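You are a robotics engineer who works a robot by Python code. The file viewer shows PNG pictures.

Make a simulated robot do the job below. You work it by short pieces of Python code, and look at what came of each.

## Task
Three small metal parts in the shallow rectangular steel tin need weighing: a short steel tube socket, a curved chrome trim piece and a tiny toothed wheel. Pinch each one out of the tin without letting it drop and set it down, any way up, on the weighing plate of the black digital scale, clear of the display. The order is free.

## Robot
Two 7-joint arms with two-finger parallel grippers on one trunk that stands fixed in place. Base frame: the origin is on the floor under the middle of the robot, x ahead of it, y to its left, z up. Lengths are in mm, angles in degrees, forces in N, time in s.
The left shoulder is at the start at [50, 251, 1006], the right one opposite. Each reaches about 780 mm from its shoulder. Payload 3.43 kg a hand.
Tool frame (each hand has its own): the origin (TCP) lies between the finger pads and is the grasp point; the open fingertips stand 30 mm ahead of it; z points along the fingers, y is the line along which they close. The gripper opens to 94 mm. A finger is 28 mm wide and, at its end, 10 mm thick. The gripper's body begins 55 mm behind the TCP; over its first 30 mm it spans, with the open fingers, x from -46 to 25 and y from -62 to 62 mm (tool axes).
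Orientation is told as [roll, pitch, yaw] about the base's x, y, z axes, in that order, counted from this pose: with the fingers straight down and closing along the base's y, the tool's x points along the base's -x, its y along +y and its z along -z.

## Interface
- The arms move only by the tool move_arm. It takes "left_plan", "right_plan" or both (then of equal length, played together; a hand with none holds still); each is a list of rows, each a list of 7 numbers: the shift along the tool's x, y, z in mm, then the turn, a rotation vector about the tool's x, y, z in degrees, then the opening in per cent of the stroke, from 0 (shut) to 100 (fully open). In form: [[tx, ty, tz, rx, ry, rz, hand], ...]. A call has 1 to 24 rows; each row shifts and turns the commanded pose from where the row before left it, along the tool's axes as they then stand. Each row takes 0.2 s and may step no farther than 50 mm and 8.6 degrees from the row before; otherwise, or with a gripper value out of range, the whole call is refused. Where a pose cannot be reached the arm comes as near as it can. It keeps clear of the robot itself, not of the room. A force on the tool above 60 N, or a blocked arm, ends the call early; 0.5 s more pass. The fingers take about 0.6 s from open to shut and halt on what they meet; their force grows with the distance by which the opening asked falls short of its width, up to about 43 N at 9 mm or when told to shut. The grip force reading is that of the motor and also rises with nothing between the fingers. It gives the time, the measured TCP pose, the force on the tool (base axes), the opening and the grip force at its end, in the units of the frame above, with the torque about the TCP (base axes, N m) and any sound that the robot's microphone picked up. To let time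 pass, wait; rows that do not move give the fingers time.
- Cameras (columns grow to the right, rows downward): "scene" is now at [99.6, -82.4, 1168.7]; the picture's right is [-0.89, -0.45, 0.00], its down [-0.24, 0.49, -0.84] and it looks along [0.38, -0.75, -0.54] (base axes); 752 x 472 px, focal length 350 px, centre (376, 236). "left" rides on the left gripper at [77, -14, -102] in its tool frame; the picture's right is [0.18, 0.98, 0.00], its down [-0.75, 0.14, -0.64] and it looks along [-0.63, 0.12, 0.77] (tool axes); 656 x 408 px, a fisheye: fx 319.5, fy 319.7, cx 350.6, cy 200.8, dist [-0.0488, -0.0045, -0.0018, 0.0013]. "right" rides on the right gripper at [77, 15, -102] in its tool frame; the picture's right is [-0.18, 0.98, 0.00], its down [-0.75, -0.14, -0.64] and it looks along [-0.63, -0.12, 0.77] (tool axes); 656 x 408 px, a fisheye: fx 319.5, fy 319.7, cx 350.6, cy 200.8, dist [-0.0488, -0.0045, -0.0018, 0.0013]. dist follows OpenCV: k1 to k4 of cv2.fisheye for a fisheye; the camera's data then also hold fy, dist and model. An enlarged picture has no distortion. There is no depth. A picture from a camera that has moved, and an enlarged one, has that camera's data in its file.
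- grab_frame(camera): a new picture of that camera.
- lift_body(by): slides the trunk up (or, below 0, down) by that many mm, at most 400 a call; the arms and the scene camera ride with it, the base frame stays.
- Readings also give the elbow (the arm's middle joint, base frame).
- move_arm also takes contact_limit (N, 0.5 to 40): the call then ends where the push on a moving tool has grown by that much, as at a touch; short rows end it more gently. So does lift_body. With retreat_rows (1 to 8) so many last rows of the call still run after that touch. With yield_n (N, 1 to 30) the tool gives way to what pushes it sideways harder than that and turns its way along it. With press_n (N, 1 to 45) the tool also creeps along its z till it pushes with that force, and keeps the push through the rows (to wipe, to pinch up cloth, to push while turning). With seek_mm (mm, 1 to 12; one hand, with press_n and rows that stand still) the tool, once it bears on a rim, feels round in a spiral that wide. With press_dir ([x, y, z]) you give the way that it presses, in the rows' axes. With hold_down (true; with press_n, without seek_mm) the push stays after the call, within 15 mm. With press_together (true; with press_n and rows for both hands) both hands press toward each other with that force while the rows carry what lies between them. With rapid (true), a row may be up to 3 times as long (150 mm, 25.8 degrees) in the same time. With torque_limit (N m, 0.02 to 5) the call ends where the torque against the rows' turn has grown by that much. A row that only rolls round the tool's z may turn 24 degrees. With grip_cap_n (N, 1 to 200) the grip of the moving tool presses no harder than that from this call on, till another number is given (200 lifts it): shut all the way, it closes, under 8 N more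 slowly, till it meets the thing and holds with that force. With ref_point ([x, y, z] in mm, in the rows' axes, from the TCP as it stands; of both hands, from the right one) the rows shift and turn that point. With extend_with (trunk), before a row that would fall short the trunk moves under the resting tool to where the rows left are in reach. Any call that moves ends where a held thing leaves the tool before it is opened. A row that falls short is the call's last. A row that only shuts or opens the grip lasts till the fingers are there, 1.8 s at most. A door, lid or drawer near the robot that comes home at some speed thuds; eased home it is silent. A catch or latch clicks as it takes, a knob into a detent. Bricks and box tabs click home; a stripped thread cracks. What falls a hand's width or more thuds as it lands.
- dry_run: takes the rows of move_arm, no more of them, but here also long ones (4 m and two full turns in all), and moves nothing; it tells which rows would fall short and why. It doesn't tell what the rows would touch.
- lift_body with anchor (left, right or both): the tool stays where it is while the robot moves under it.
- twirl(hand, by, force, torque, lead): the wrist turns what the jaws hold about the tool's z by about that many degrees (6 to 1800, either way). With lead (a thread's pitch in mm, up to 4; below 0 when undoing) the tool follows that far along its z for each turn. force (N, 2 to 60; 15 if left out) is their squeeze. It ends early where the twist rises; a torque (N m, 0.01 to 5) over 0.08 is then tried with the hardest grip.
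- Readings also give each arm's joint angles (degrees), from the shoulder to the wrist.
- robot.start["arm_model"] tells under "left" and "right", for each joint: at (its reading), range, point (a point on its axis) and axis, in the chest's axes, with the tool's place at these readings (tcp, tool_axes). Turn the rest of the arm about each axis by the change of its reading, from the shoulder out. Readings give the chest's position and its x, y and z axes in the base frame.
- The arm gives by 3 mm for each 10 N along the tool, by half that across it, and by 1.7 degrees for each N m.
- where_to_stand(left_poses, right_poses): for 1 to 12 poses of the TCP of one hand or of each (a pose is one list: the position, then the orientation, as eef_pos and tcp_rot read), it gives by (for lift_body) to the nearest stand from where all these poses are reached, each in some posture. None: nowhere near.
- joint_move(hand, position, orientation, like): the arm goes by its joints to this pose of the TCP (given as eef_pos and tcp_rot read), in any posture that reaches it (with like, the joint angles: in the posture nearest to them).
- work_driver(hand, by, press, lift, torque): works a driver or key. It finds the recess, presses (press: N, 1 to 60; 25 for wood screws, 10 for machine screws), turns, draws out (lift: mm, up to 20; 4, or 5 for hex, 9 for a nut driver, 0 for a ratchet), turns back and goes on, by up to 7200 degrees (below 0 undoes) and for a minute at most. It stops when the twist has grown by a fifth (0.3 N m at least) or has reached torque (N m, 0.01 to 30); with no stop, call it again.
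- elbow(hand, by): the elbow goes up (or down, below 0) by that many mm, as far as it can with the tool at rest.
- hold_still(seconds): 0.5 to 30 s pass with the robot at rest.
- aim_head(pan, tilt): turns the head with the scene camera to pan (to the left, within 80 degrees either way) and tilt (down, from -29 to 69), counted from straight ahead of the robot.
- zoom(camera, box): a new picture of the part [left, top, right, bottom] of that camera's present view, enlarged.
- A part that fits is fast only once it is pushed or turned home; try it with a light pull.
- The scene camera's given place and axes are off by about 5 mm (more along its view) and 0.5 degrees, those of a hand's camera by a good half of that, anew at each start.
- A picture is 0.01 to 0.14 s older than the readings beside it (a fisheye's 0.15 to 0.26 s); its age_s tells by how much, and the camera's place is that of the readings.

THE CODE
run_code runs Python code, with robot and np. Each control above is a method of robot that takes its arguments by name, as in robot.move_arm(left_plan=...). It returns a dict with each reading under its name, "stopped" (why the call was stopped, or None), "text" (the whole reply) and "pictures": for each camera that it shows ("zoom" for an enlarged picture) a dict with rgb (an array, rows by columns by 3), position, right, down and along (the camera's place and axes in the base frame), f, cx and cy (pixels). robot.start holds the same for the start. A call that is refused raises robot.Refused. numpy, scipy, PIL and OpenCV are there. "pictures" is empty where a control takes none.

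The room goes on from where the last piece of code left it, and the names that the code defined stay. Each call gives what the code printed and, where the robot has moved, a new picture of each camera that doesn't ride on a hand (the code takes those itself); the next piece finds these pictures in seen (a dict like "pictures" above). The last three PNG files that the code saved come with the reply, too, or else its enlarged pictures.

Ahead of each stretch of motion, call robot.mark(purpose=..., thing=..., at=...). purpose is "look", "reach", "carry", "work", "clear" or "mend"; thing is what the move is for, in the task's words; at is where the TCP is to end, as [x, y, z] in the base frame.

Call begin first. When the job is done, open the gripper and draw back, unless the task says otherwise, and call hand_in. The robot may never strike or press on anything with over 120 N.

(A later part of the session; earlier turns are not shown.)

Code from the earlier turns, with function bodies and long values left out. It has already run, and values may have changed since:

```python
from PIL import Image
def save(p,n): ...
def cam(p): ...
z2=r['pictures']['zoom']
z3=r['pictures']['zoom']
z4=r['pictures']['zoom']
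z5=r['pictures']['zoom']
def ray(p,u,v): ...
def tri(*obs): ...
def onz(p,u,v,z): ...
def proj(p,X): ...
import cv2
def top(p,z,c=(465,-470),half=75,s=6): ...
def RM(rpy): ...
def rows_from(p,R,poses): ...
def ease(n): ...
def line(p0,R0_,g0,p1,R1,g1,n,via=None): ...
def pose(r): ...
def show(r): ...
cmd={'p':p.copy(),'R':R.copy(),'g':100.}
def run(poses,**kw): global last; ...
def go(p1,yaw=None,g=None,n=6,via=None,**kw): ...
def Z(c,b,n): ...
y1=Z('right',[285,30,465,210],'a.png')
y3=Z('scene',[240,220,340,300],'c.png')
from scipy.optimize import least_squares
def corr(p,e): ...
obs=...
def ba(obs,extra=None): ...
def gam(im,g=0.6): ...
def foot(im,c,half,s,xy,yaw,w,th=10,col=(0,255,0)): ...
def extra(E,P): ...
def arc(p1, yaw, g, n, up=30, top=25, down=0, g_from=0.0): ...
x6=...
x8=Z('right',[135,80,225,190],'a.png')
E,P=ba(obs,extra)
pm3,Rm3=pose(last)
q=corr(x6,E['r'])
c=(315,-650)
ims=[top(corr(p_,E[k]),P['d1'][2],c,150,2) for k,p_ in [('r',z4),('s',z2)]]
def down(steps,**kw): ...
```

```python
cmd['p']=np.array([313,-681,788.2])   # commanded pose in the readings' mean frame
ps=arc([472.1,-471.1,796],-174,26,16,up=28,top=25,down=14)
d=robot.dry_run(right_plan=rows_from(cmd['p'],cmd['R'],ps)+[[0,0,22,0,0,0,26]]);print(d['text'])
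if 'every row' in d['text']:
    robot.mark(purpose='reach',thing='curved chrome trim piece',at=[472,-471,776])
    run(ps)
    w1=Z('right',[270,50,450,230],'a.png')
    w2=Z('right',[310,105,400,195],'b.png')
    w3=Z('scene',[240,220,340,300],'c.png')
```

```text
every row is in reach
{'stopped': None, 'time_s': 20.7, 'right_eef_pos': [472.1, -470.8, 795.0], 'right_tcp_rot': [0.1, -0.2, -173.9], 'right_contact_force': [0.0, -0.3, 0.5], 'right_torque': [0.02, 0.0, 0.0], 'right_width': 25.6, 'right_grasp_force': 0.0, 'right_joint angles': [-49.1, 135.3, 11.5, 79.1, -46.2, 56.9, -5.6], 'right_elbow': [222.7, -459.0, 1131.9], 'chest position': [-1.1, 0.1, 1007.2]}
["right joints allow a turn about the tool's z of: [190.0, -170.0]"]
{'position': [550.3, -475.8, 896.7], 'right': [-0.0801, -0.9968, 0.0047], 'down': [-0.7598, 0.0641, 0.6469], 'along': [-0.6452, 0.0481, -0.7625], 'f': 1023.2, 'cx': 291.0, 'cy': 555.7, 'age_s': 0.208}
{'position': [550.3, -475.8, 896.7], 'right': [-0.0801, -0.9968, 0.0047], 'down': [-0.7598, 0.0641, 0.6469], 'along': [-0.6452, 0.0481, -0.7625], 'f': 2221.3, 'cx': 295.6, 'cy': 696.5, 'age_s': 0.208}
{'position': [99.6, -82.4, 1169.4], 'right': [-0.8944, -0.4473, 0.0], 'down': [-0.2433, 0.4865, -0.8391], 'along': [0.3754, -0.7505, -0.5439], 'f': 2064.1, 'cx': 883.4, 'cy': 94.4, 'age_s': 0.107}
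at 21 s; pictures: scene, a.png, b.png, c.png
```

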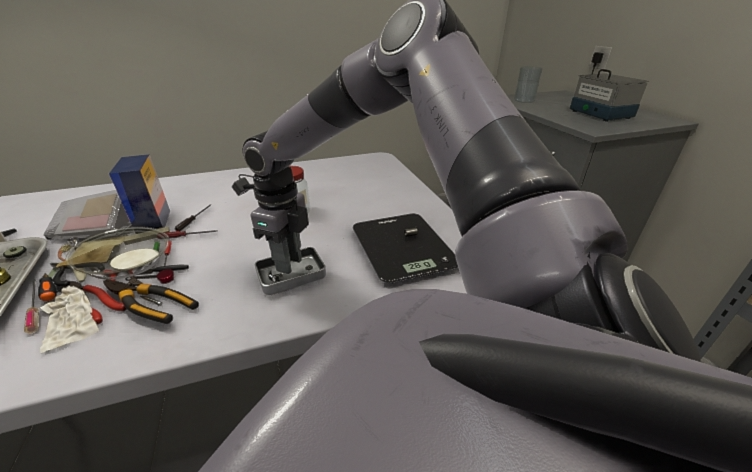

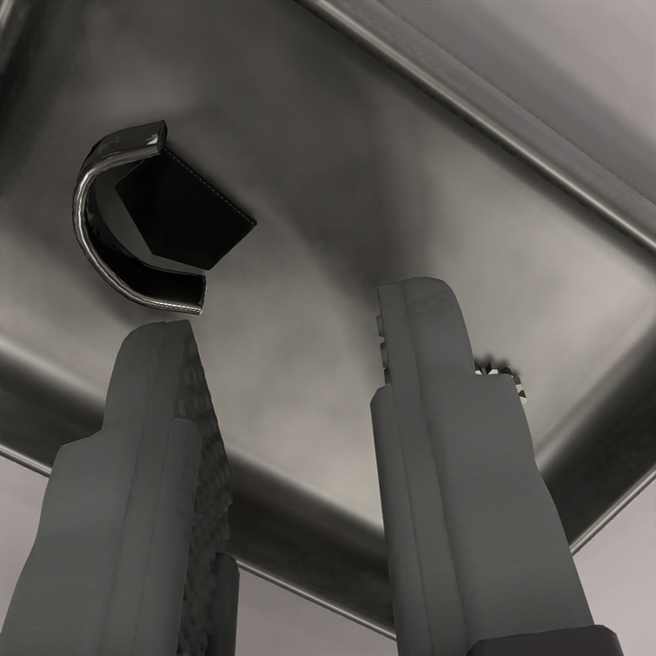

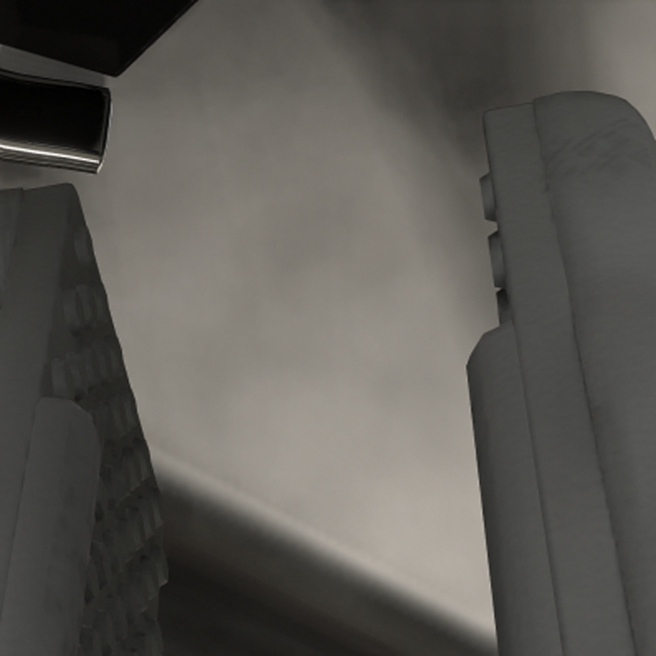

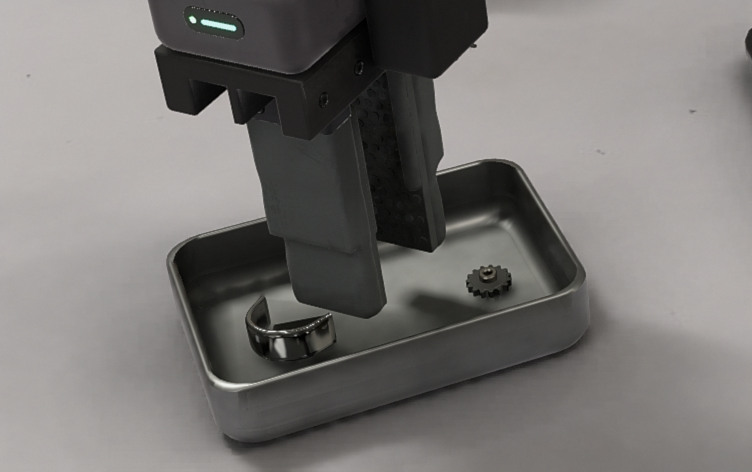

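```python
w4=robot.zoom(camera='right',box=[278,68,358,148])['pictures']['zoom'];Image.fromarray(gam(w4['rgb'])).save('a.png')
w5=robot.zoom(camera='scene',box=[265,262,301,286])['pictures']['zoom'];Image.fromarray(gam(w5['rgb'],.8)).save('b.png')
w6=robot.zoom(camera='left',box=[68,62,98,92])['pictures']['zoom'];Image.fromarray(gam(w6['rgb'],.8)).save('c.png')
```

```text
at 21 s; pictures: a.png, b.png, c.png
```

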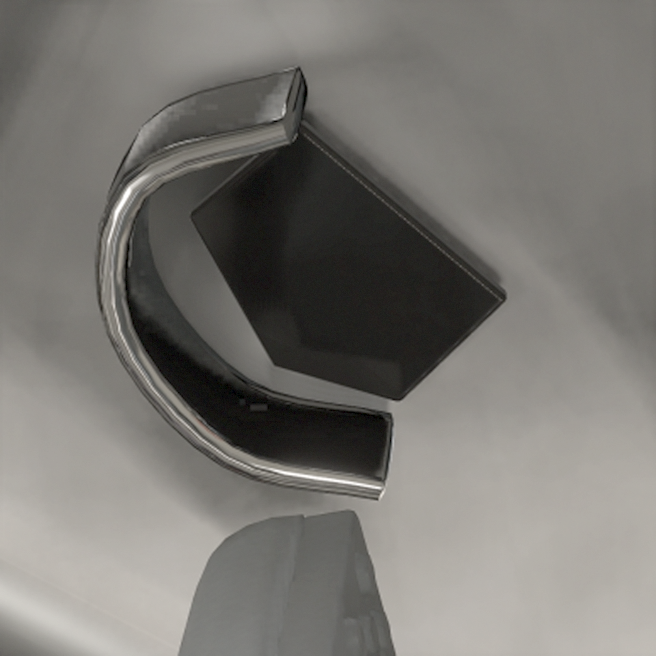

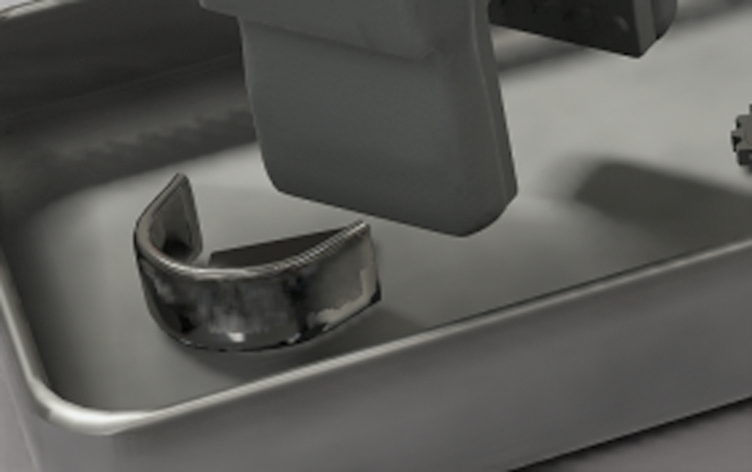

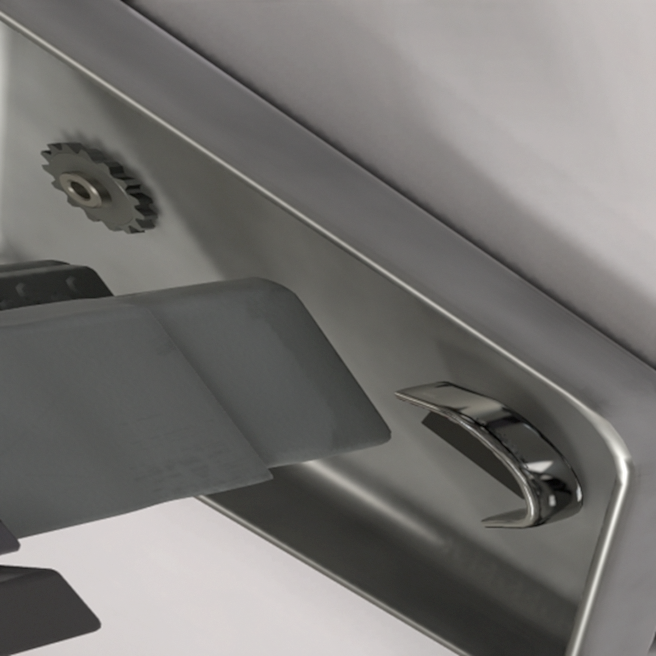

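```python
obs['A2']=[('r',w4,381,488),('s',w5,366,222),('l',w6,396,393)]
obs['B2']=[('r',w4,290,131),('s',w5,181,174),('l',w6,482,523)]
obs['Hn']=[('r',w4,505,296),('l',w6,421,422)]
obs['A2b']=[('r',w4,391,415),('s',w5,380,299),('l',w6,446,382)]
# per-pose reading errors of the hand camera
def ba2(obs,tips):
    names=list(obs);X0=[tri(*[o[1:] for o in obs[n]])[0] for n in names]
    keys=sorted({tuple(p['position']) for n in names for c,p,u,v in obs[n] if c=='r'});nk=len(keys)
    def unpack(x):
        E={'s':x[:6],'r':x[6:12],'l':x[12:18]};D=dict(zip(keys,x[18:18+6*nk].reshape(-1,6)));P=dict(zip(names,x[18+6*nk:].reshape(-1,3)));return E,D,P
    def f(x):
        E,D,P=unpack(x);res=[]
        res+=list(x[:6]/np.array([4,4,6,.4,.4,.4]));res+=list(x[6:12]/np.array([2.2,2.2,3,.25,.25,.25]));res+=list(x[12:18]/np.array([2.4,2.4,3,.27,.27,.27]))
        for k in keys: res+=list(D[k]/np.array([.8,.8,.8,.1,.1,.1]))
        for n in names:
            for c,p,u,v in obs[n]:
                e=E[c]+(D[tuple(p['position'])] if c=='r' else 0)
                dist=np.linalg.norm(P[n]-p['position'])
                res+=list((proj(corr(p,e),P[n])-[u,v])/p['f']*dist/0.35)
        for c,p,uv,X in tips:
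            res+=list((proj(corr(p,E[c]),X)-uv)/p['f']*np.linalg.norm(X-p['position'])/1.2)
        res+=list(np.array(extra(E,P))*0.6)
        return np.array(res)
    s=least_squares(f,np.r_[np.zeros(18+6*nk),np.ravel(X0)],loss='soft_l1')
    E,D,P=unpack(s.x);sd=np.sqrt(np.diag(np.linalg.inv(s.jac.T@s.jac)))[18+6*nk:].reshape(-1,3)
    for i,n in enumerate(names): print(n,P[n].round(1),sd[i].round(1))
    print({k:v.round(2) for k,v in E.items()});print({k:v.round(2) for k,v in D.items()},s.cost)
    return E,D,P
E,D,P=ba2(obs,[])
def cr(p): return corr(p,E['r']+D.get(tuple(p['position']),0))
pc,Rc=cmd['p'],cmd['R']
for uv in [(189,320),(378,285)]: print((Rc.T@(onz(cr(w1),*uv,pc[2]-30)-pc)).round(1))
A,B=P['A2'],P['B2'];ang=np.degrees(np.arctan2(*(B-A)[[1,0]]));print(ang)
n_=np.array([-np.sin(np.radians(ang)),np.cos(np.radians(ang)),0]);mid=(A+B)/2
print('sagitta',[(onz(cr(w4),*uv,A[2]-1)-mid)@n_ for uv in [(100,235),(98,280),(103,320)]])
ctr=mid+7*n_;print(ctr)
c=(485,-455)
ims=[gam(foot(top(q,z,c,56,5),c,56,5,ctr[:2],ang-180,24)) for q,z in [(cr(w1),A[2]),(cr(y1),742),(cr(y1),761),(cr(z3),761)]]
Image.fromarray(np.vstack([np.hstack(ims[:2]),np.hstack(ims[2:])])).save('a.png')
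```

```text
A [ 460.1 -479.5  753.6] [0.8 0.7 2. ]
B [ 485.4 -476.8  753.8] [0.9 0.8 2.1]
G [ 452.1 -502.9  747. ] [0.9 0.8 2. ]
S1 [ 494.2 -440.9  749.3] [0.8 0.7 2.2]
H [ 469.5 -489.2  743.3] [0.9 0.8 2.1]
T [ 216.  -628.2  759.4] [1.1 1.7 2.6]
d1 [ 283.8 -577.3  755.8] [0.9 0.9 2.2]
d2 [ 241.4 -619.5  755.9] [1.  1.  2.3]
d3 [ 224.6 -602.9  756.1] [1.  1.  2.3]
d4 [ 266.8 -560.4  755.6] [0.9 0.9 2.2]
sp [ 164.6 -618.2  736.6] [1.2 1.5 2.5]
sp2 [ 464.7 -589.5  738.6] [1.  1.1 2.2]
H2 [ 462.  -480.4  743. ] [1.7 1.5 3.6]
A2 [ 478.9 -456.2  753.4] [0.9 0.7 2. ]
B2 [ 504.  -453.5  753.7] [0.9 0.8 2.1]
Hn [ 488.  -465.4  743.4] [0.9 0.8 2.1]
A2b [ 478.7 -456.3  742.2] [0.9 0.8 2.1]
{'s': array([ 3.99,  5.69, -9.71,  0.04,  0.05,  0.12]), 'r': array([-0.79,  1.  , -2.65,  0.02,  0.02, -0.19]), 'l': array([ 0.26,  3.67,  2.48, -0.29, -0.02,  0.13])}
{(np.float64(220.7), np.float64(-351.9), np.float64(1074.1)): array([-0.22, -0.45,  0.43,  0.02,  0.01,  0.02]), (np.float64(378.5), np.float64(-635.7), np.float64(905.8)): array([ 0.07,  0.46, -1.29, -0.02, -0.01, -0.02]), (np.float64(545.1), np.float64(-398.8), np.float64(951.6)): array([-0.38,  0.12,  0.3 ,  0.  , -0.02, -0.03]), (np.float64(550.3), np.float64(-475.8), np.float64(896.7)): array([ 0.33,  0.11, -0.15, -0.01,  0.02, -0.  ]), (np.float64(553.5), np.float64(-400.5), np.float64(895.5)): array([ 0.  , -0.52, -0.06,  0.02,  0.  ,  0.  ])} 14.564811551417673
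[ 13.  -13.9  30. ]
[13.4 13.4 30. ]
6.064684430461767
sagitta [np.float64(14.012242871086373), np.float64(15.094950843818918), np.float64(15.635649186398865)]
[ 490.70309337 -447.89312247  753.57845244]
at 21 s; pictures: a.png
```

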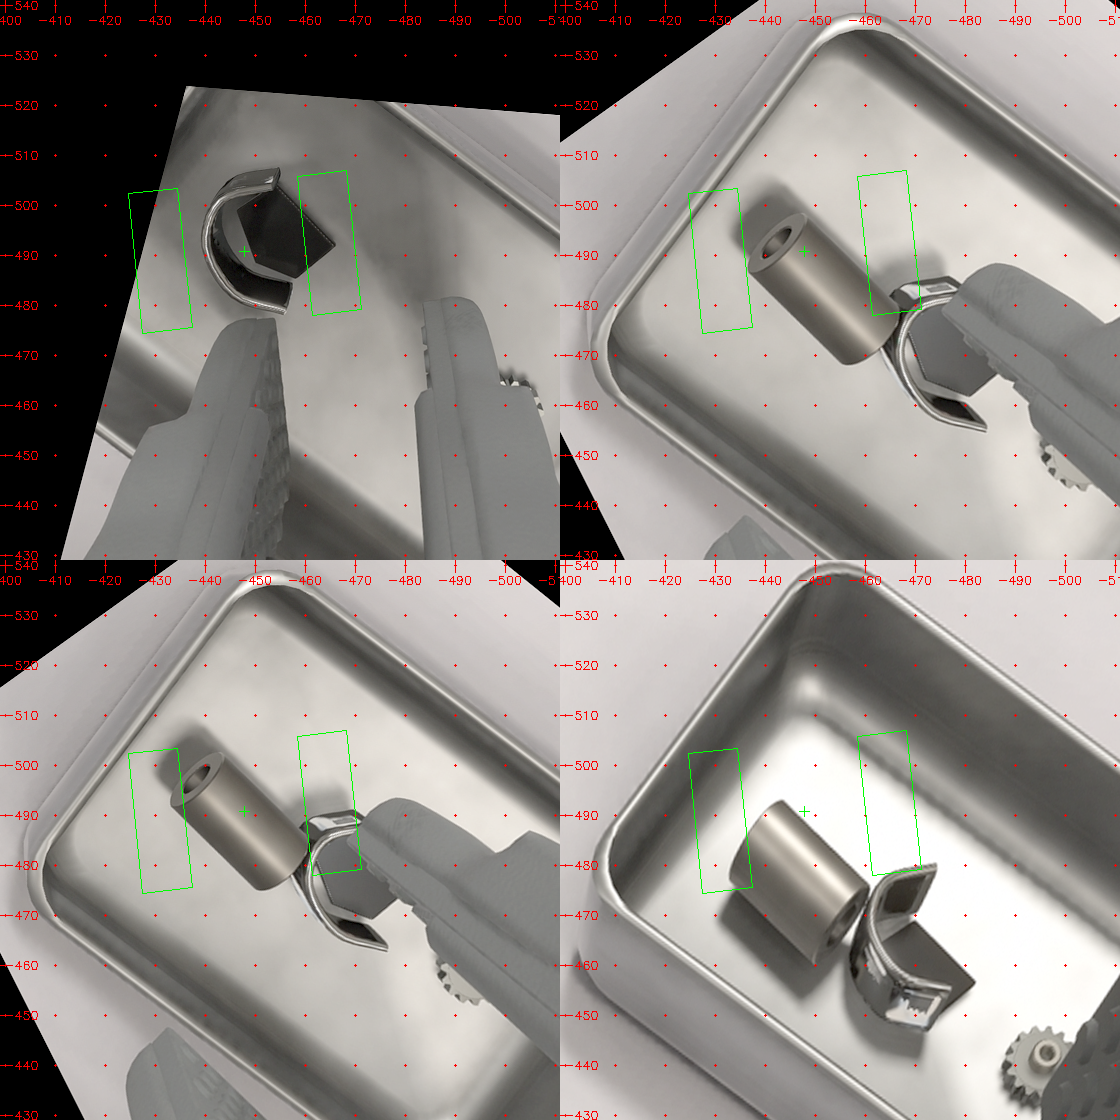

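```python
def rr(cx,cy,a,L,W,r,n=12):
    pts=[]
    for k,(sx,sy) in enumerate([(1,1),(-1,1),(-1,-1),(1,-1)]):
        for t in np.linspace(k*np.pi/2,(k+1)*np.pi/2,n): pts.append([sx*(L/2-r)+r*np.cos(t),sy*(W/2-r)+r*np.sin(t)])
    a=np.radians(a);return np.array(pts)@np.array([[np.cos(a),np.sin(a)],[-np.sin(a),np.cos(a)]])+[cx,cy]
def poly(im,c,half,s,pts,col=(0,128,255),closed=True):
    q=np.array([[(c[1]+half-k[1])*s,(c[0]+half-k[0])*s] for k in pts]).round().astype('i4');cv2.polylines(im,[q],closed,col,1);return im
tin=(473.5,-472.5,52,117,78,10)
c=(474,-474)
ims=[poly(top(q,763,c,72,4),c,72,4,rr(*tin)) for q in [cr(y1),cr(z3),corr(y3,E['s']),corr(z5,E['l'])]]
Image.fromarray(np.vstack([np.hstack(ims[:2]),np.hstack(ims[2:])])).save('a.png')
outl=np.array([onz(cr(w4),*uv,752.5)[:2] for uv in [(287,118),(200,137),(145,162),(112,200),(100,250),(105,305),(128,360),(165,410),(205,452),(260,478),(320,490),(380,499)]])
print(outl.round(1))
c=(491,-452)
ims=[poly(gam(top(q,752.5,c,25,8)),c,25,8,outl,closed=False) for q in [cr(w4),corr(w5,E['s']),corr(w6,E['l'])]]
Image.fromarray(np.hstack(ims)).save('b.png')
```

```text
[[ 504.2 -453.5]
 [ 503.4 -447.8]
 [ 502.2 -444. ]
 [ 499.9 -441.4]
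 [ 496.8 -439.9]
 [ 493.1 -439.4]
 [ 489.2 -440.2]
 [ 485.4 -442. ]
 [ 482.1 -444.1]
 [ 479.9 -447.6]
 [ 478.6 -451.7]
 [ 477.6 -455.8]]
at 21 s; pictures: a.png, b.png
```

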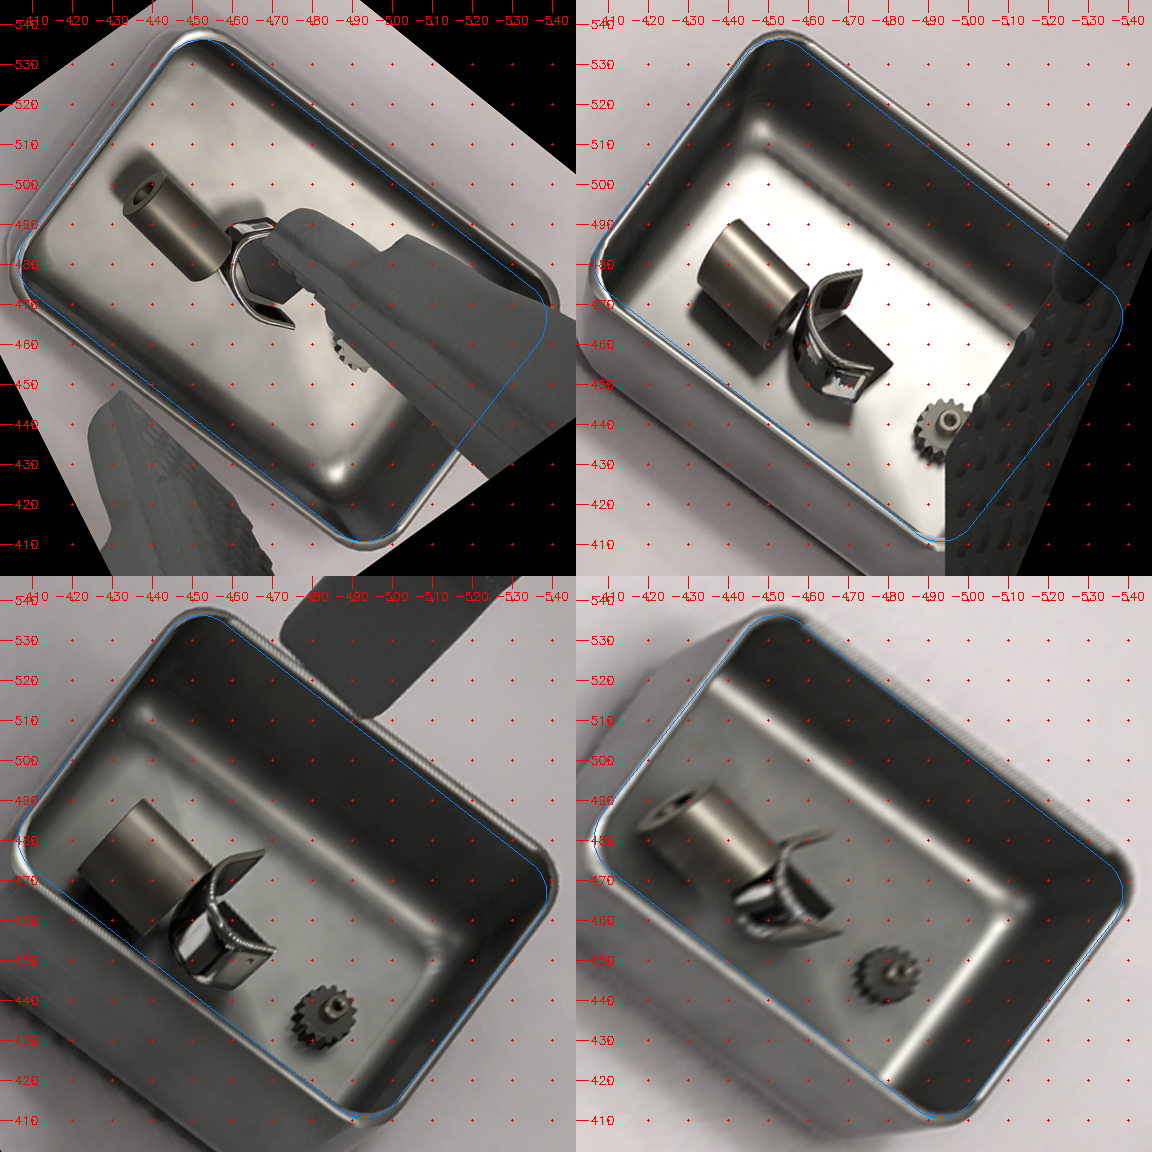

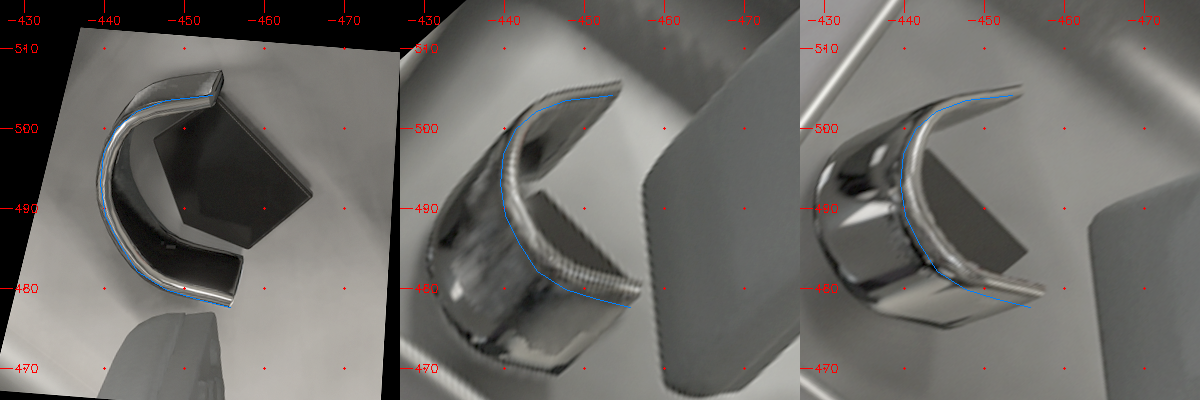

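```python
outl=np.array([[503.2,-454.2],[504.9,-453.8],[504.1,-447.8],[502.8,-443.6],[500.3,-440.8],[496.9,-439.2],[493.1,-438.9],[489.1,-439.9],[485.4,-441.8],[482.2,-444.1],[480.1,-447.6],[478.9,-451.7],[478.1,-456.1],[479.6,-456.5]])
def tin_clear(pts):
    cx,cy,a,L,W,r=473.8,-473,52,117.5,79,10
    a=np.radians(a);q=np.abs((np.array(pts)-[cx,cy])@np.array([[np.cos(a),-np.sin(a)],[np.sin(a),np.cos(a)]]))-[L/2-r,W/2-r]
    return -(np.linalg.norm(np.maximum(q,0),axis=1)+np.minimum(q.max(1),0)-r)
for yaw in [-174,-150,-135,-128,-120,-112,-105,-98,-90,-84]:
    Rr=RM([0,0,yaw])[:2,:2];t=outl@Rr
    i,j=t[:,1].argmin(),t[:,1].argmax();w=t[j,1]-t[i,1]
    skew=np.degrees(np.arctan2(t[j,0]-t[i,0],w))
    s=f'{yaw} w={w:.1f} skew={skew:.0f} '
    for off in (0,-3,-6):
        cc=np.array([(t[i,0]+t[j,0])/2+off,(t[i,1]+t[j,1])/2])
        if yaw==-174: cc[0]=(t[:,0].min()+t[:,0].max())/2+off
        pts=[Rr@(cc+[a,sg*(w/2+4+10)]) for a in(-13.5,13.5) for sg in(-1,1)]
        s+=f'| {(Rr@cc).round(1)} clr {tin_clear(pts).min():.1f} '
    print(s)
```

```text
-174 w=16.3 skew=27 | [ 490.7 -447.3] clr 2.8 | [ 487.7 -447.6] clr 4.9 | [ 484.7 -448. ] clr 7.0 
-150 w=20.1 skew=28 | [ 495.2 -447.8] clr 4.2 | [ 492.6 -449.3] clr 7.0 | [ 490.  -450.8] clr 9.8 
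-135 w=22.9 skew=22 | [ 493.6 -449. ] clr 11.1 | [ 491.4 -451.1] clr 12.2 | [ 489.3 -453.2] clr 12.6 
-128 w=23.9 skew=15 | [ 493.6 -449. ] clr 12.8 | [ 491.7 -451.3] clr 12.8 | [ 489.9 -453.7] clr 12.8 
-120 w=24.6 skew=16 | [ 492.5 -450.7] clr 10.6 | [ 491.  -453.3] clr 10.2 | [ 489.5 -455.9] clr 9.7 
-112 w=25.3 skew=8 | [ 492.5 -450.7] clr 9.1 | [ 491.4 -453.5] clr 8.3 | [ 490.3 -456.3] clr 7.5 
-105 w=25.7 skew=10 | [ 491.9 -452.8] clr 7.7 | [ 491.1 -455.6] clr 6.6 | [ 490.3 -458.5] clr 5.4 
-98 w=26.2 skew=13 | [ 491.5 -455. ] clr 6.4 | [ 491.1 -457.9] clr 4.9 | [ 490.7 -460.9] clr 3.4 
-90 w=26.8 skew=5 | [ 491.5 -455. ] clr 6.1 | [ 491.5 -458. ] clr 4.9 | [ 491.5 -461. ] clr 3.1 
-84 w=26.9 skew=-1 | [ 491.5 -455. ] clr 4.9 | [ 491.8 -457.9] clr 5.5 | [ 492.1 -460.9] clr 3.4
at 21 s; pictures: none, as the robot has not moved
```

```python
robot.mark(purpose='reach',thing='curved chrome trim piece',at=[492.5,-450.7,774.5])
go([492.5,-450.7,792],-114,36,9,via=[[486,-457,798]])
w7=Z('right',[270,50,450,230],'a.png')
w8=Z('right',[305,95,400,190],'b.png')
w9=Z('scene',[240,220,340,300],'c.png')
```

```text
{'stopped': None, 'time_s': 23.0, 'right_eef_pos': [492.1, -450.0, 791.6], 'right_tcp_rot': [-0.3, -0.3, -113.9], 'right_contact_force': [-0.7, -0.7, 0.0], 'right_torque': [0.02, 0.01, 0.0], 'right_width': 33.9, 'right_grasp_force': 0.0, 'right_joint angles': [-56.1, 133.7, 23.9, 75.6, -53.7, 61.7, -60.1], 'right_elbow': [235.8, -460.1, 1108.0], 'chest position': [-1.1, 0.1, 1007.2]}
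["right joints allow a turn about the tool's z of: [240.0, -110.0]"]
{'position': [537.5, -385.2, 893.2], 'right': [0.8248, -0.5655, -0.0032], 'down': [-0.4297, -0.6306, 0.6463], 'along': [-0.3675, -0.5316, -0.7631], 'f': 1023.2, 'cx': 291.0, 'cy': 555.7, 'age_s': 0.197}
{'position': [537.5, -385.2, 893.2], 'right': [0.8248, -0.5655, -0.0032], 'down': [-0.4297, -0.6306, 0.6463], 'along': [-0.3675, -0.5316, -0.7631], 'f': 2082.7, 'cx': 314.4, 'cy': 726.6, 'age_s': 0.197}
{'position': [99.6, -82.4, 1169.4], 'right': [-0.8944, -0.4473, 0.0], 'down': [-0.2432, 0.4864, -0.8392], 'along': [0.3754, -0.7505, -0.5439], 'f': 2064.1, 'cx': 883.4, 'cy': 94.4, 'age_s': 0.096}
at 23 s; pictures: scene, a.png, b.png, c.png
```

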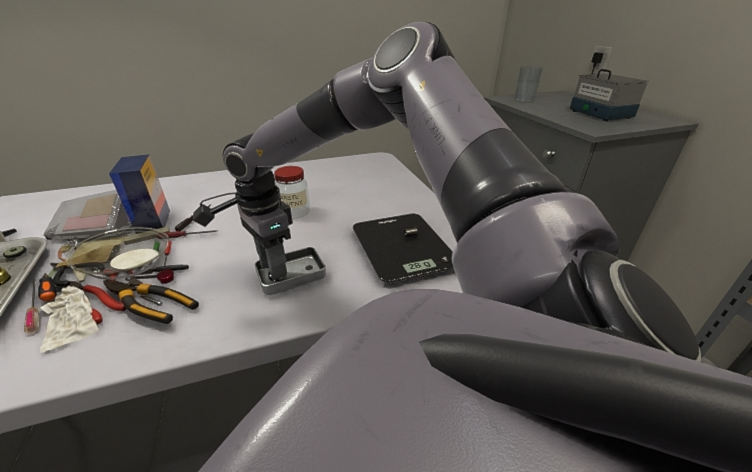

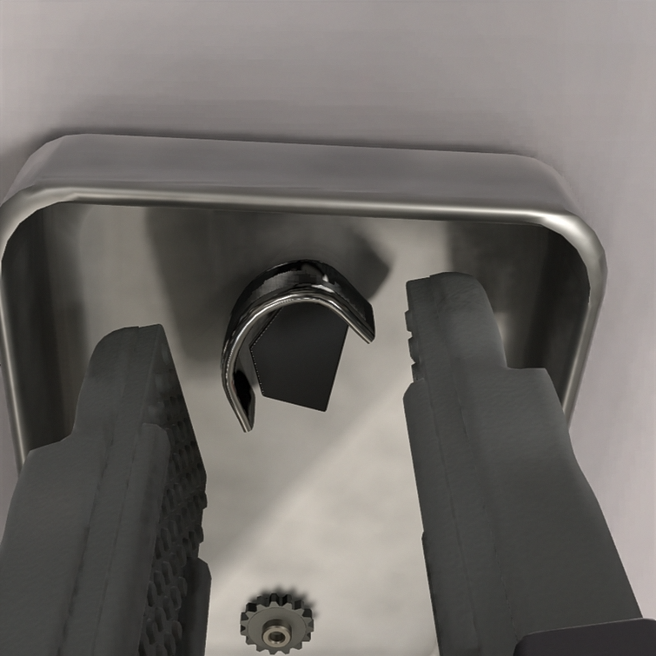

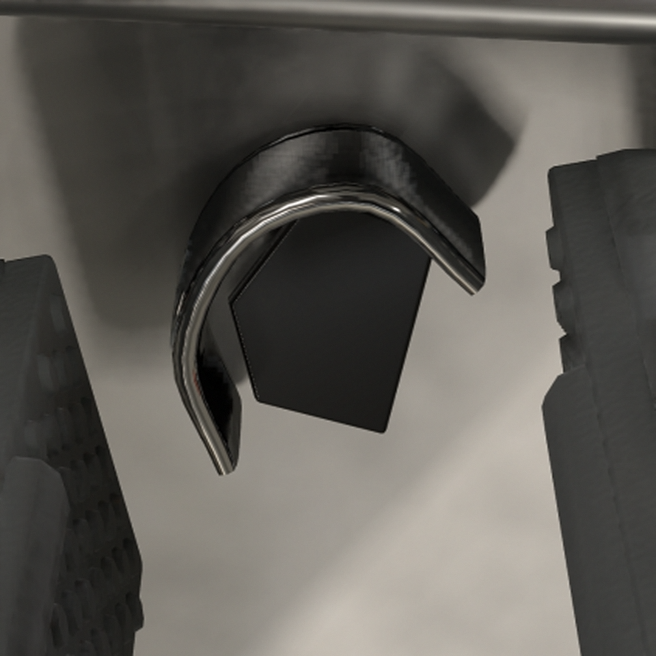

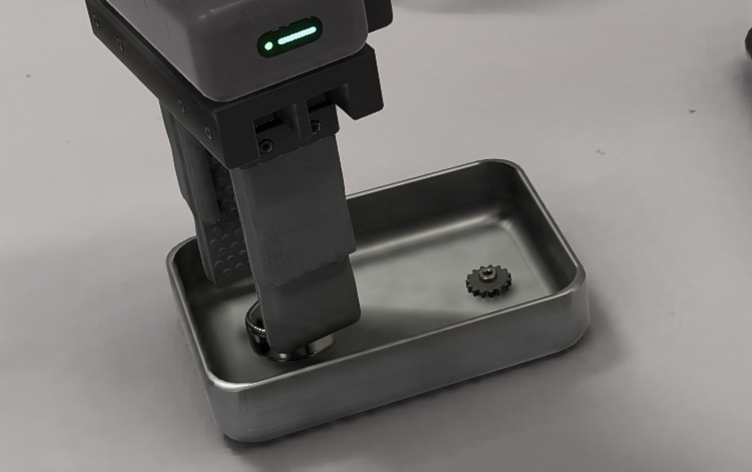

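```python
w10=Z('right',[326,205,366,245],'a.png')
obs['A2'].append(('r',w8,227,473));obs['B2'].append(('r',w8,477,291));obs['Hn'].append(('r',w8,384,432));obs['G'].append(('r',w7,277,636))
E,D,P=ba2(obs,[])
pc,Rc=cmd['p'],cmd['R']
for uv in [(51,255),(549,169)]: print('pad',(Rc.T@(onz(cr(w8),*uv,pc[2]-30)-pc)).round(1))
for uv,z in [((172,350),751),((484,286),753),((480,222),743),((220,474),753)]: print((Rc.T@(onz(cr(w8),*uv,z)-pc)).round(1))
```

```text
{'position': [537.5, -385.2, 893.2], 'right': [0.8248, -0.5655, -0.0032], 'down': [-0.4297, -0.6306, 0.6463], 'along': [-0.3675, -0.5316, -0.7631], 'f': 2447.2, 'cx': 363.4, 'cy': 141.4, 'age_s': 0.197}
A [ 460.1 -479.5  753.9] [0.7 0.6 1.9]
B [ 485.3 -476.9  754.1] [0.8 0.8 2. ]
G [ 452.  -502.9  747.3] [0.8 0.7 1.9]
S1 [ 494.2 -441.   749.5] [0.7 0.7 2. ]
H [ 469.5 -489.2  743.5] [0.8 0.8 2. ]
T [ 216.1 -628.2  759.5] [1.  1.7 2.5]
d1 [ 283.9 -577.3  755.9] [0.9 0.9 2.1]
d2 [ 241.5 -619.5  756. ] [1.  1.  2.2]
d3 [ 224.7 -602.8  756.2] [1.  1.  2.2]
d4 [ 266.9 -560.4  755.7] [0.9 0.9 2.1]
sp [ 164.7 -618.2  736.7] [1.2 1.5 2.4]
sp2 [ 464.6 -589.4  739. ] [0.9 1.1 2. ]
H2 [ 461.9 -480.5  743.2] [1.6 1.5 3.5]
A2 [ 478.8 -456.2  753.7] [0.7 0.7 1.9]
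B2 [ 504.  -453.6  754. ] [0.7 0.7 2. ]
Hn [ 487.9 -465.5  743.6] [0.7 0.7 2. ]
A2b [ 478.7 -456.4  742.4] [0.8 0.7 2. ]
{'s': array([ 4.  ,  5.78, -9.41,  0.05,  0.05,  0.14]), 'r': array([-0.77,  0.96, -2.54,  0.01,  0.01, -0.18]), 'l': array([ 0.14,  3.78,  2.26, -0.29, -0.02,  0.13])}
{(np.float64(220.7), np.float64(-351.9), np.float64(1074.1)): array([-0.27, -0.38,  0.42,  0.02,  0.  ,  0.02]), (np.float64(378.5), np.float64(-635.7), np.float64(905.8)): array([ 0.05,  0.48, -1.41, -0.02, -0.01, -0.02]), (np.float64(537.5), np.float64(-385.2), np.float64(893.2)): array([ 0.01, -0.45,  0.09,  0.02, -0.  ,  0.  ]), (np.float64(545.1), np.float64(-398.8), np.float64(951.6)): array([-0.36,  0.25,  0.26, -0.01, -0.01, -0.03]), (np.float64(550.3), np.float64(-475.8), np.float64(896.7)): array([ 0.37,  0.21, -0.16, -0.01,  0.02, -0.  ]), (np.float64(553.5), np.float64(-400.5), np.float64(895.5)): array([ 0.03, -0.35, -0.07,  0.02,  0.  ,  0.  ])} 15.00586709308525
pad [ 14.6 -17.4  30. ]
pad [14.9 17.8 30. ]
[ -0.4 -12.7  41. ]
[ 1.9 12.2 39. ]
[ 2.2 12.5 49. ]
[-11.1 -11.1  39. ]
at 23 s; pictures: a.png
```

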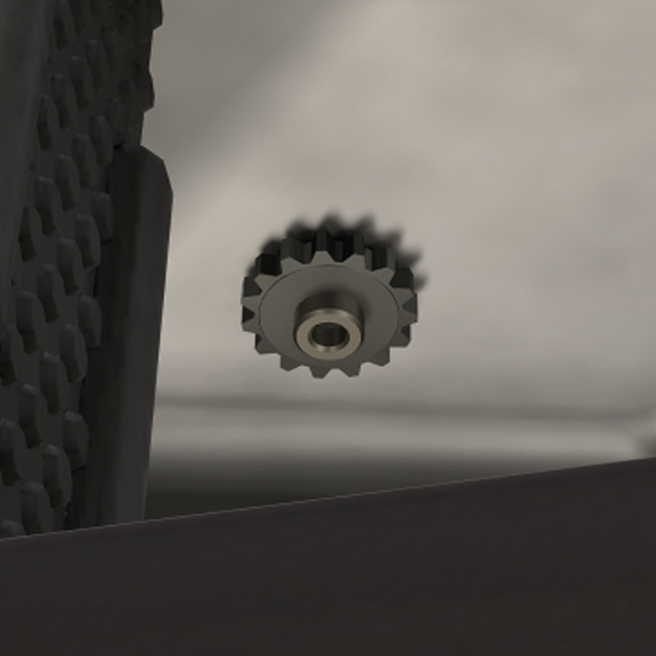

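```python
robot.mark(purpose='reach',thing='curved chrome trim piece',at=[492.3,-450.6,774])
go([492.3,-450.6,774],n=4,contact_limit=4)
if not last['stopped']:
    run([(cmd['p'],cmd['R'],0)],grip_cap_n=11)
w11=Z('right',[270,50,450,230],'a.png')
w12=Z('scene',[240,220,340,300],'b.png')
```

```text
{'stopped': None, 'time_s': 24.2, 'right_eef_pos': [492.0, -449.6, 773.8], 'right_tcp_rot': [-0.2, -0.3, -114.0], 'right_contact_force': [-1.2, -1.1, 3.6], 'right_torque': [-0.02, -0.08, -0.01], 'right_width': 33.6, 'right_grasp_force': 0.1, 'right_joint angles': [-58.4, 133.9, 23.9, 75.5, -53.8, 59.3, -59.9], 'right_elbow': [241.0, -460.2, 1099.8], 'chest position': [-1.4, 0.3, 1007.3]}
["right joints allow a turn about the tool's z of: [240.0, -110.0]"]
{'stopped': None, 'time_s': 25.3, 'right_eef_pos': [491.8, -451.1, 773.9], 'right_tcp_rot': [0.0, 0.0, -114.0], 'right_contact_force': [-1.0, 0.1, 2.4], 'right_torque': [0.04, -0.01, 0.0], 'right_width': 23.9, 'right_grasp_force': 11.2, 'right_joint angles': [-58.1, 133.6, 23.7, 75.9, -54.0, 59.0, -59.7], 'right_elbow': [241.2, -461.0, 1102.8], 'chest position': [-1.3, 0.2, 1007.2]}
["right joints allow a turn about the tool's z of: [240.0, -110.0]"]
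{'position': [537.2, -384.7, 873.9], 'right': [0.8233, -0.5677, 0.0006], 'down': [-0.4346, -0.6296, 0.6439], 'along': [-0.3652, -0.5304, -0.765], 'f': 1023.2, 'cx': 291.0, 'cy': 555.7, 'age_s': 0.223}
{'position': [99.4, -82.2, 1169.5], 'right': [-0.8944, -0.4473, -0.0002], 'down': [-0.243, 0.4863, -0.8393], 'along': [0.3755, -0.7506, -0.5436], 'f': 2064.1, 'cx': 883.4, 'cy': 94.4, 'age_s': 0.088}
at 25 s; pictures: scene, a.png, b.png
```

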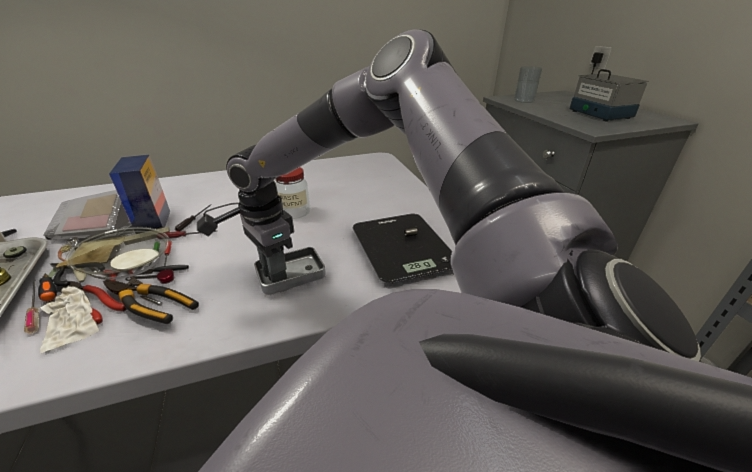

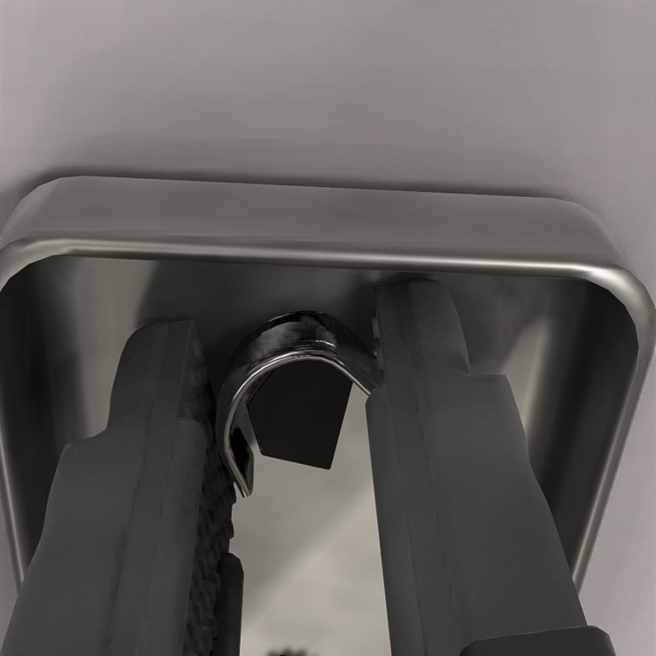

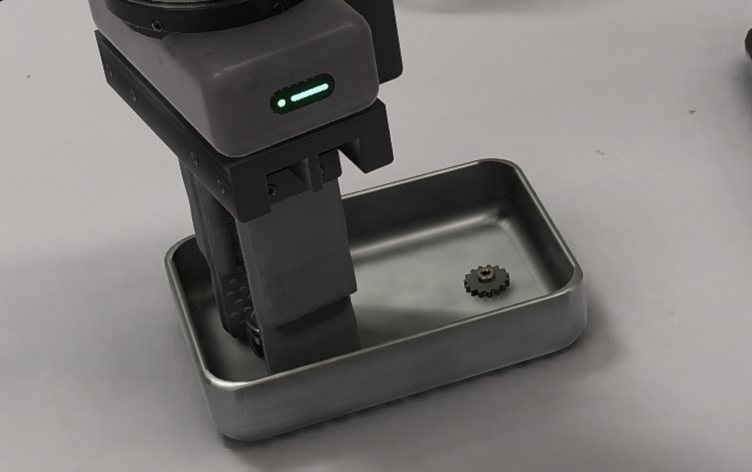

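```python
ps=arc([361,-660,797],-114,0,16,up=30,top=22,down=6)
d=robot.dry_run(right_plan=rows_from(cmd['p'],cmd['R'],ps)+[[0,0,12,0,0,0,0]]);print(d['text'])
if 'every row' in d['text']:
    robot.mark(purpose='carry',thing='curved chrome trim piece',at=[361,-660,788])
    run(ps)
    v1=Z('right',[270,50,450,230],'a.png')
    v2=Z('scene',[340,190,480,290],'b.png')
    v3=Z('scene',[240,220,340,300],'c.png')
```

```text
every row is in reach
{'stopped': None, 'time_s': 29.0, 'right_eef_pos': [360.2, -661.4, 796.8], 'right_tcp_rot': [0.1, 0.0, -114.0], 'right_contact_force': [0.9, 0.7, 0.3], 'right_torque': [-0.01, -0.04, -0.01], 'right_width': 23.9, 'right_grasp_force': 9.8, 'right_joint angles': [-32.8, 106.2, 6.7, 65.4, -65.5, 72.1, -88.8], 'right_elbow': [114.8, -534.7, 1067.5], 'chest position': [-1.1, 0.1, 1007.2]}
["right joints allow a turn about the tool's z of: [300.0, -80.0]"]
{'position': [405.1, -596.1, 898.0], 'right': [0.8237, -0.567, 0.0011], 'down': [-0.4346, -0.6303, 0.6432], 'along': [-0.3641, -0.5303, -0.7656], 'f': 1023.2, 'cx': 291.0, 'cy': 555.7, 'age_s': 0.195}
{'position': [99.6, -82.3, 1169.4], 'right': [-0.8944, -0.4473, 0.0], 'down': [-0.2432, 0.4864, -0.8392], 'along': [0.3754, -0.7506, -0.5438], 'f': 1651.2, 'cx': 215.5, 'cy': 217.1, 'age_s': 0.094}
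{'position': [99.6, -82.3, 1169.4], 'right': [-0.8944, -0.4473, 0.0], 'down': [-0.2432, 0.4864, -0.8392], 'along': [0.3754, -0.7506, -0.5438], 'f': 2064.1, 'cx': 883.4, 'cy': 94.4, 'age_s': 0.094}
at 29 s; pictures: scene, a.png, b.png, c.png
```

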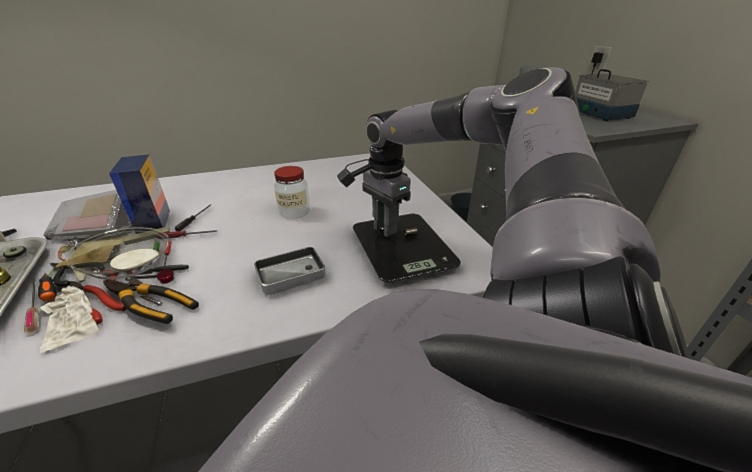

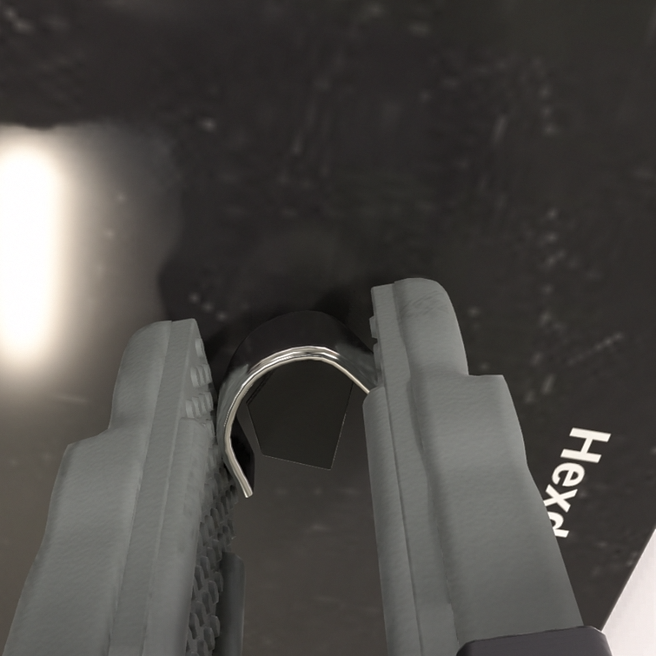

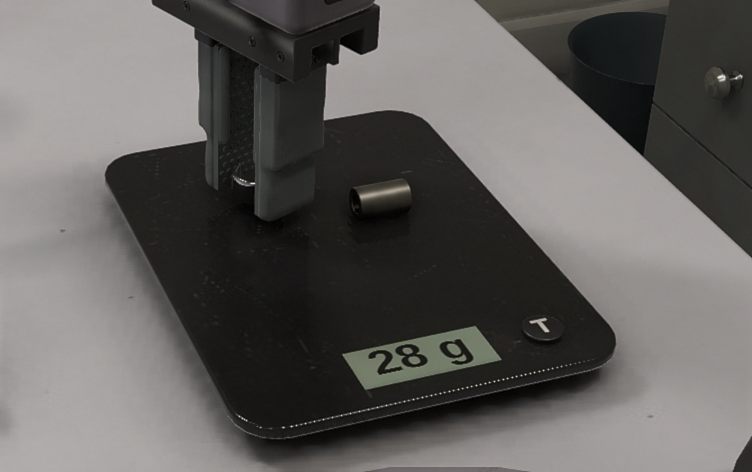

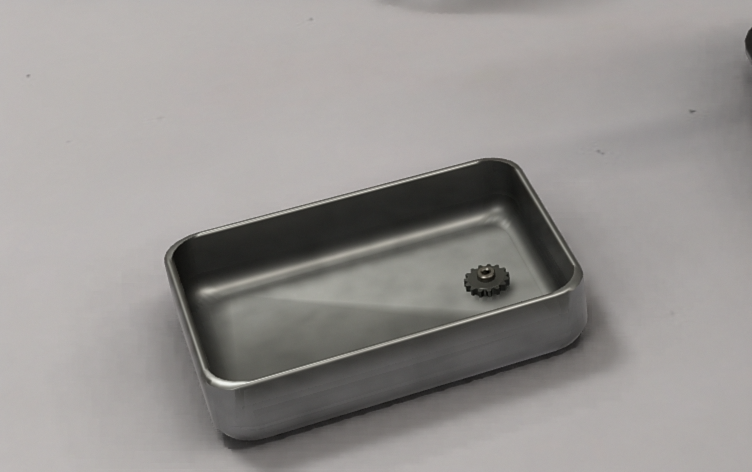

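```python
down([3,2]+[1.0]*10,contact_limit=2)
v4=Z('right',[270,50,450,230],'a.png')
v5=Z('scene',[350,200,460,285],'b.png')
```

```text
{'stopped': "stopped in row 8 (right hand): the force on the tool changed by as much as was asked; the commanded pose now lies on the row's line, as far along as the tool got", 'time_s': 31.1, 'right_eef_pos': [360.2, -659.5, 788.0], 'right_tcp_rot': [0.0, 0.0, -114.0], 'right_contact_force': [0.4, -0.3, -0.6], 'right_torque': [0.03, 0.0, 0.04], 'right_width': 23.9, 'right_grasp_force': 10.7, 'right_joint angles': [-34.5, 106.0, 7.1, 65.7, -65.1, 70.7, -88.7], 'right_elbow': [112.7, -535.2, 1066.6], 'chest position': [-1.1, 0.1, 1007.2]}
["right joints allow a turn about the tool's z of: [300.0, -80.0]", "stopped in row 8 (right hand): the force on the tool changed by as much as was asked; the commanded pose now lies on the row's line, as far along as the tool got"]
{'position': [403.9, -594.6, 889.6], 'right': [0.8235, -0.5674, 0.0019], 'down': [-0.4356, -0.6302, 0.6426], 'along': [-0.3634, -0.53, -0.7661], 'f': 1023.2, 'cx': 291.0, 'cy': 555.7, 'age_s': 0.21}
{'position': [99.6, -82.4, 1169.4], 'right': [-0.8944, -0.4473, 0.0], 'down': [-0.2433, 0.4864, -0.8392], 'along': [0.3754, -0.7505, -0.5439], 'f': 1942.6, 'cx': 215.0, 'cy': 199.9, 'age_s': 0.076}
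at 31 s; pictures: scene, a.png, b.png
```

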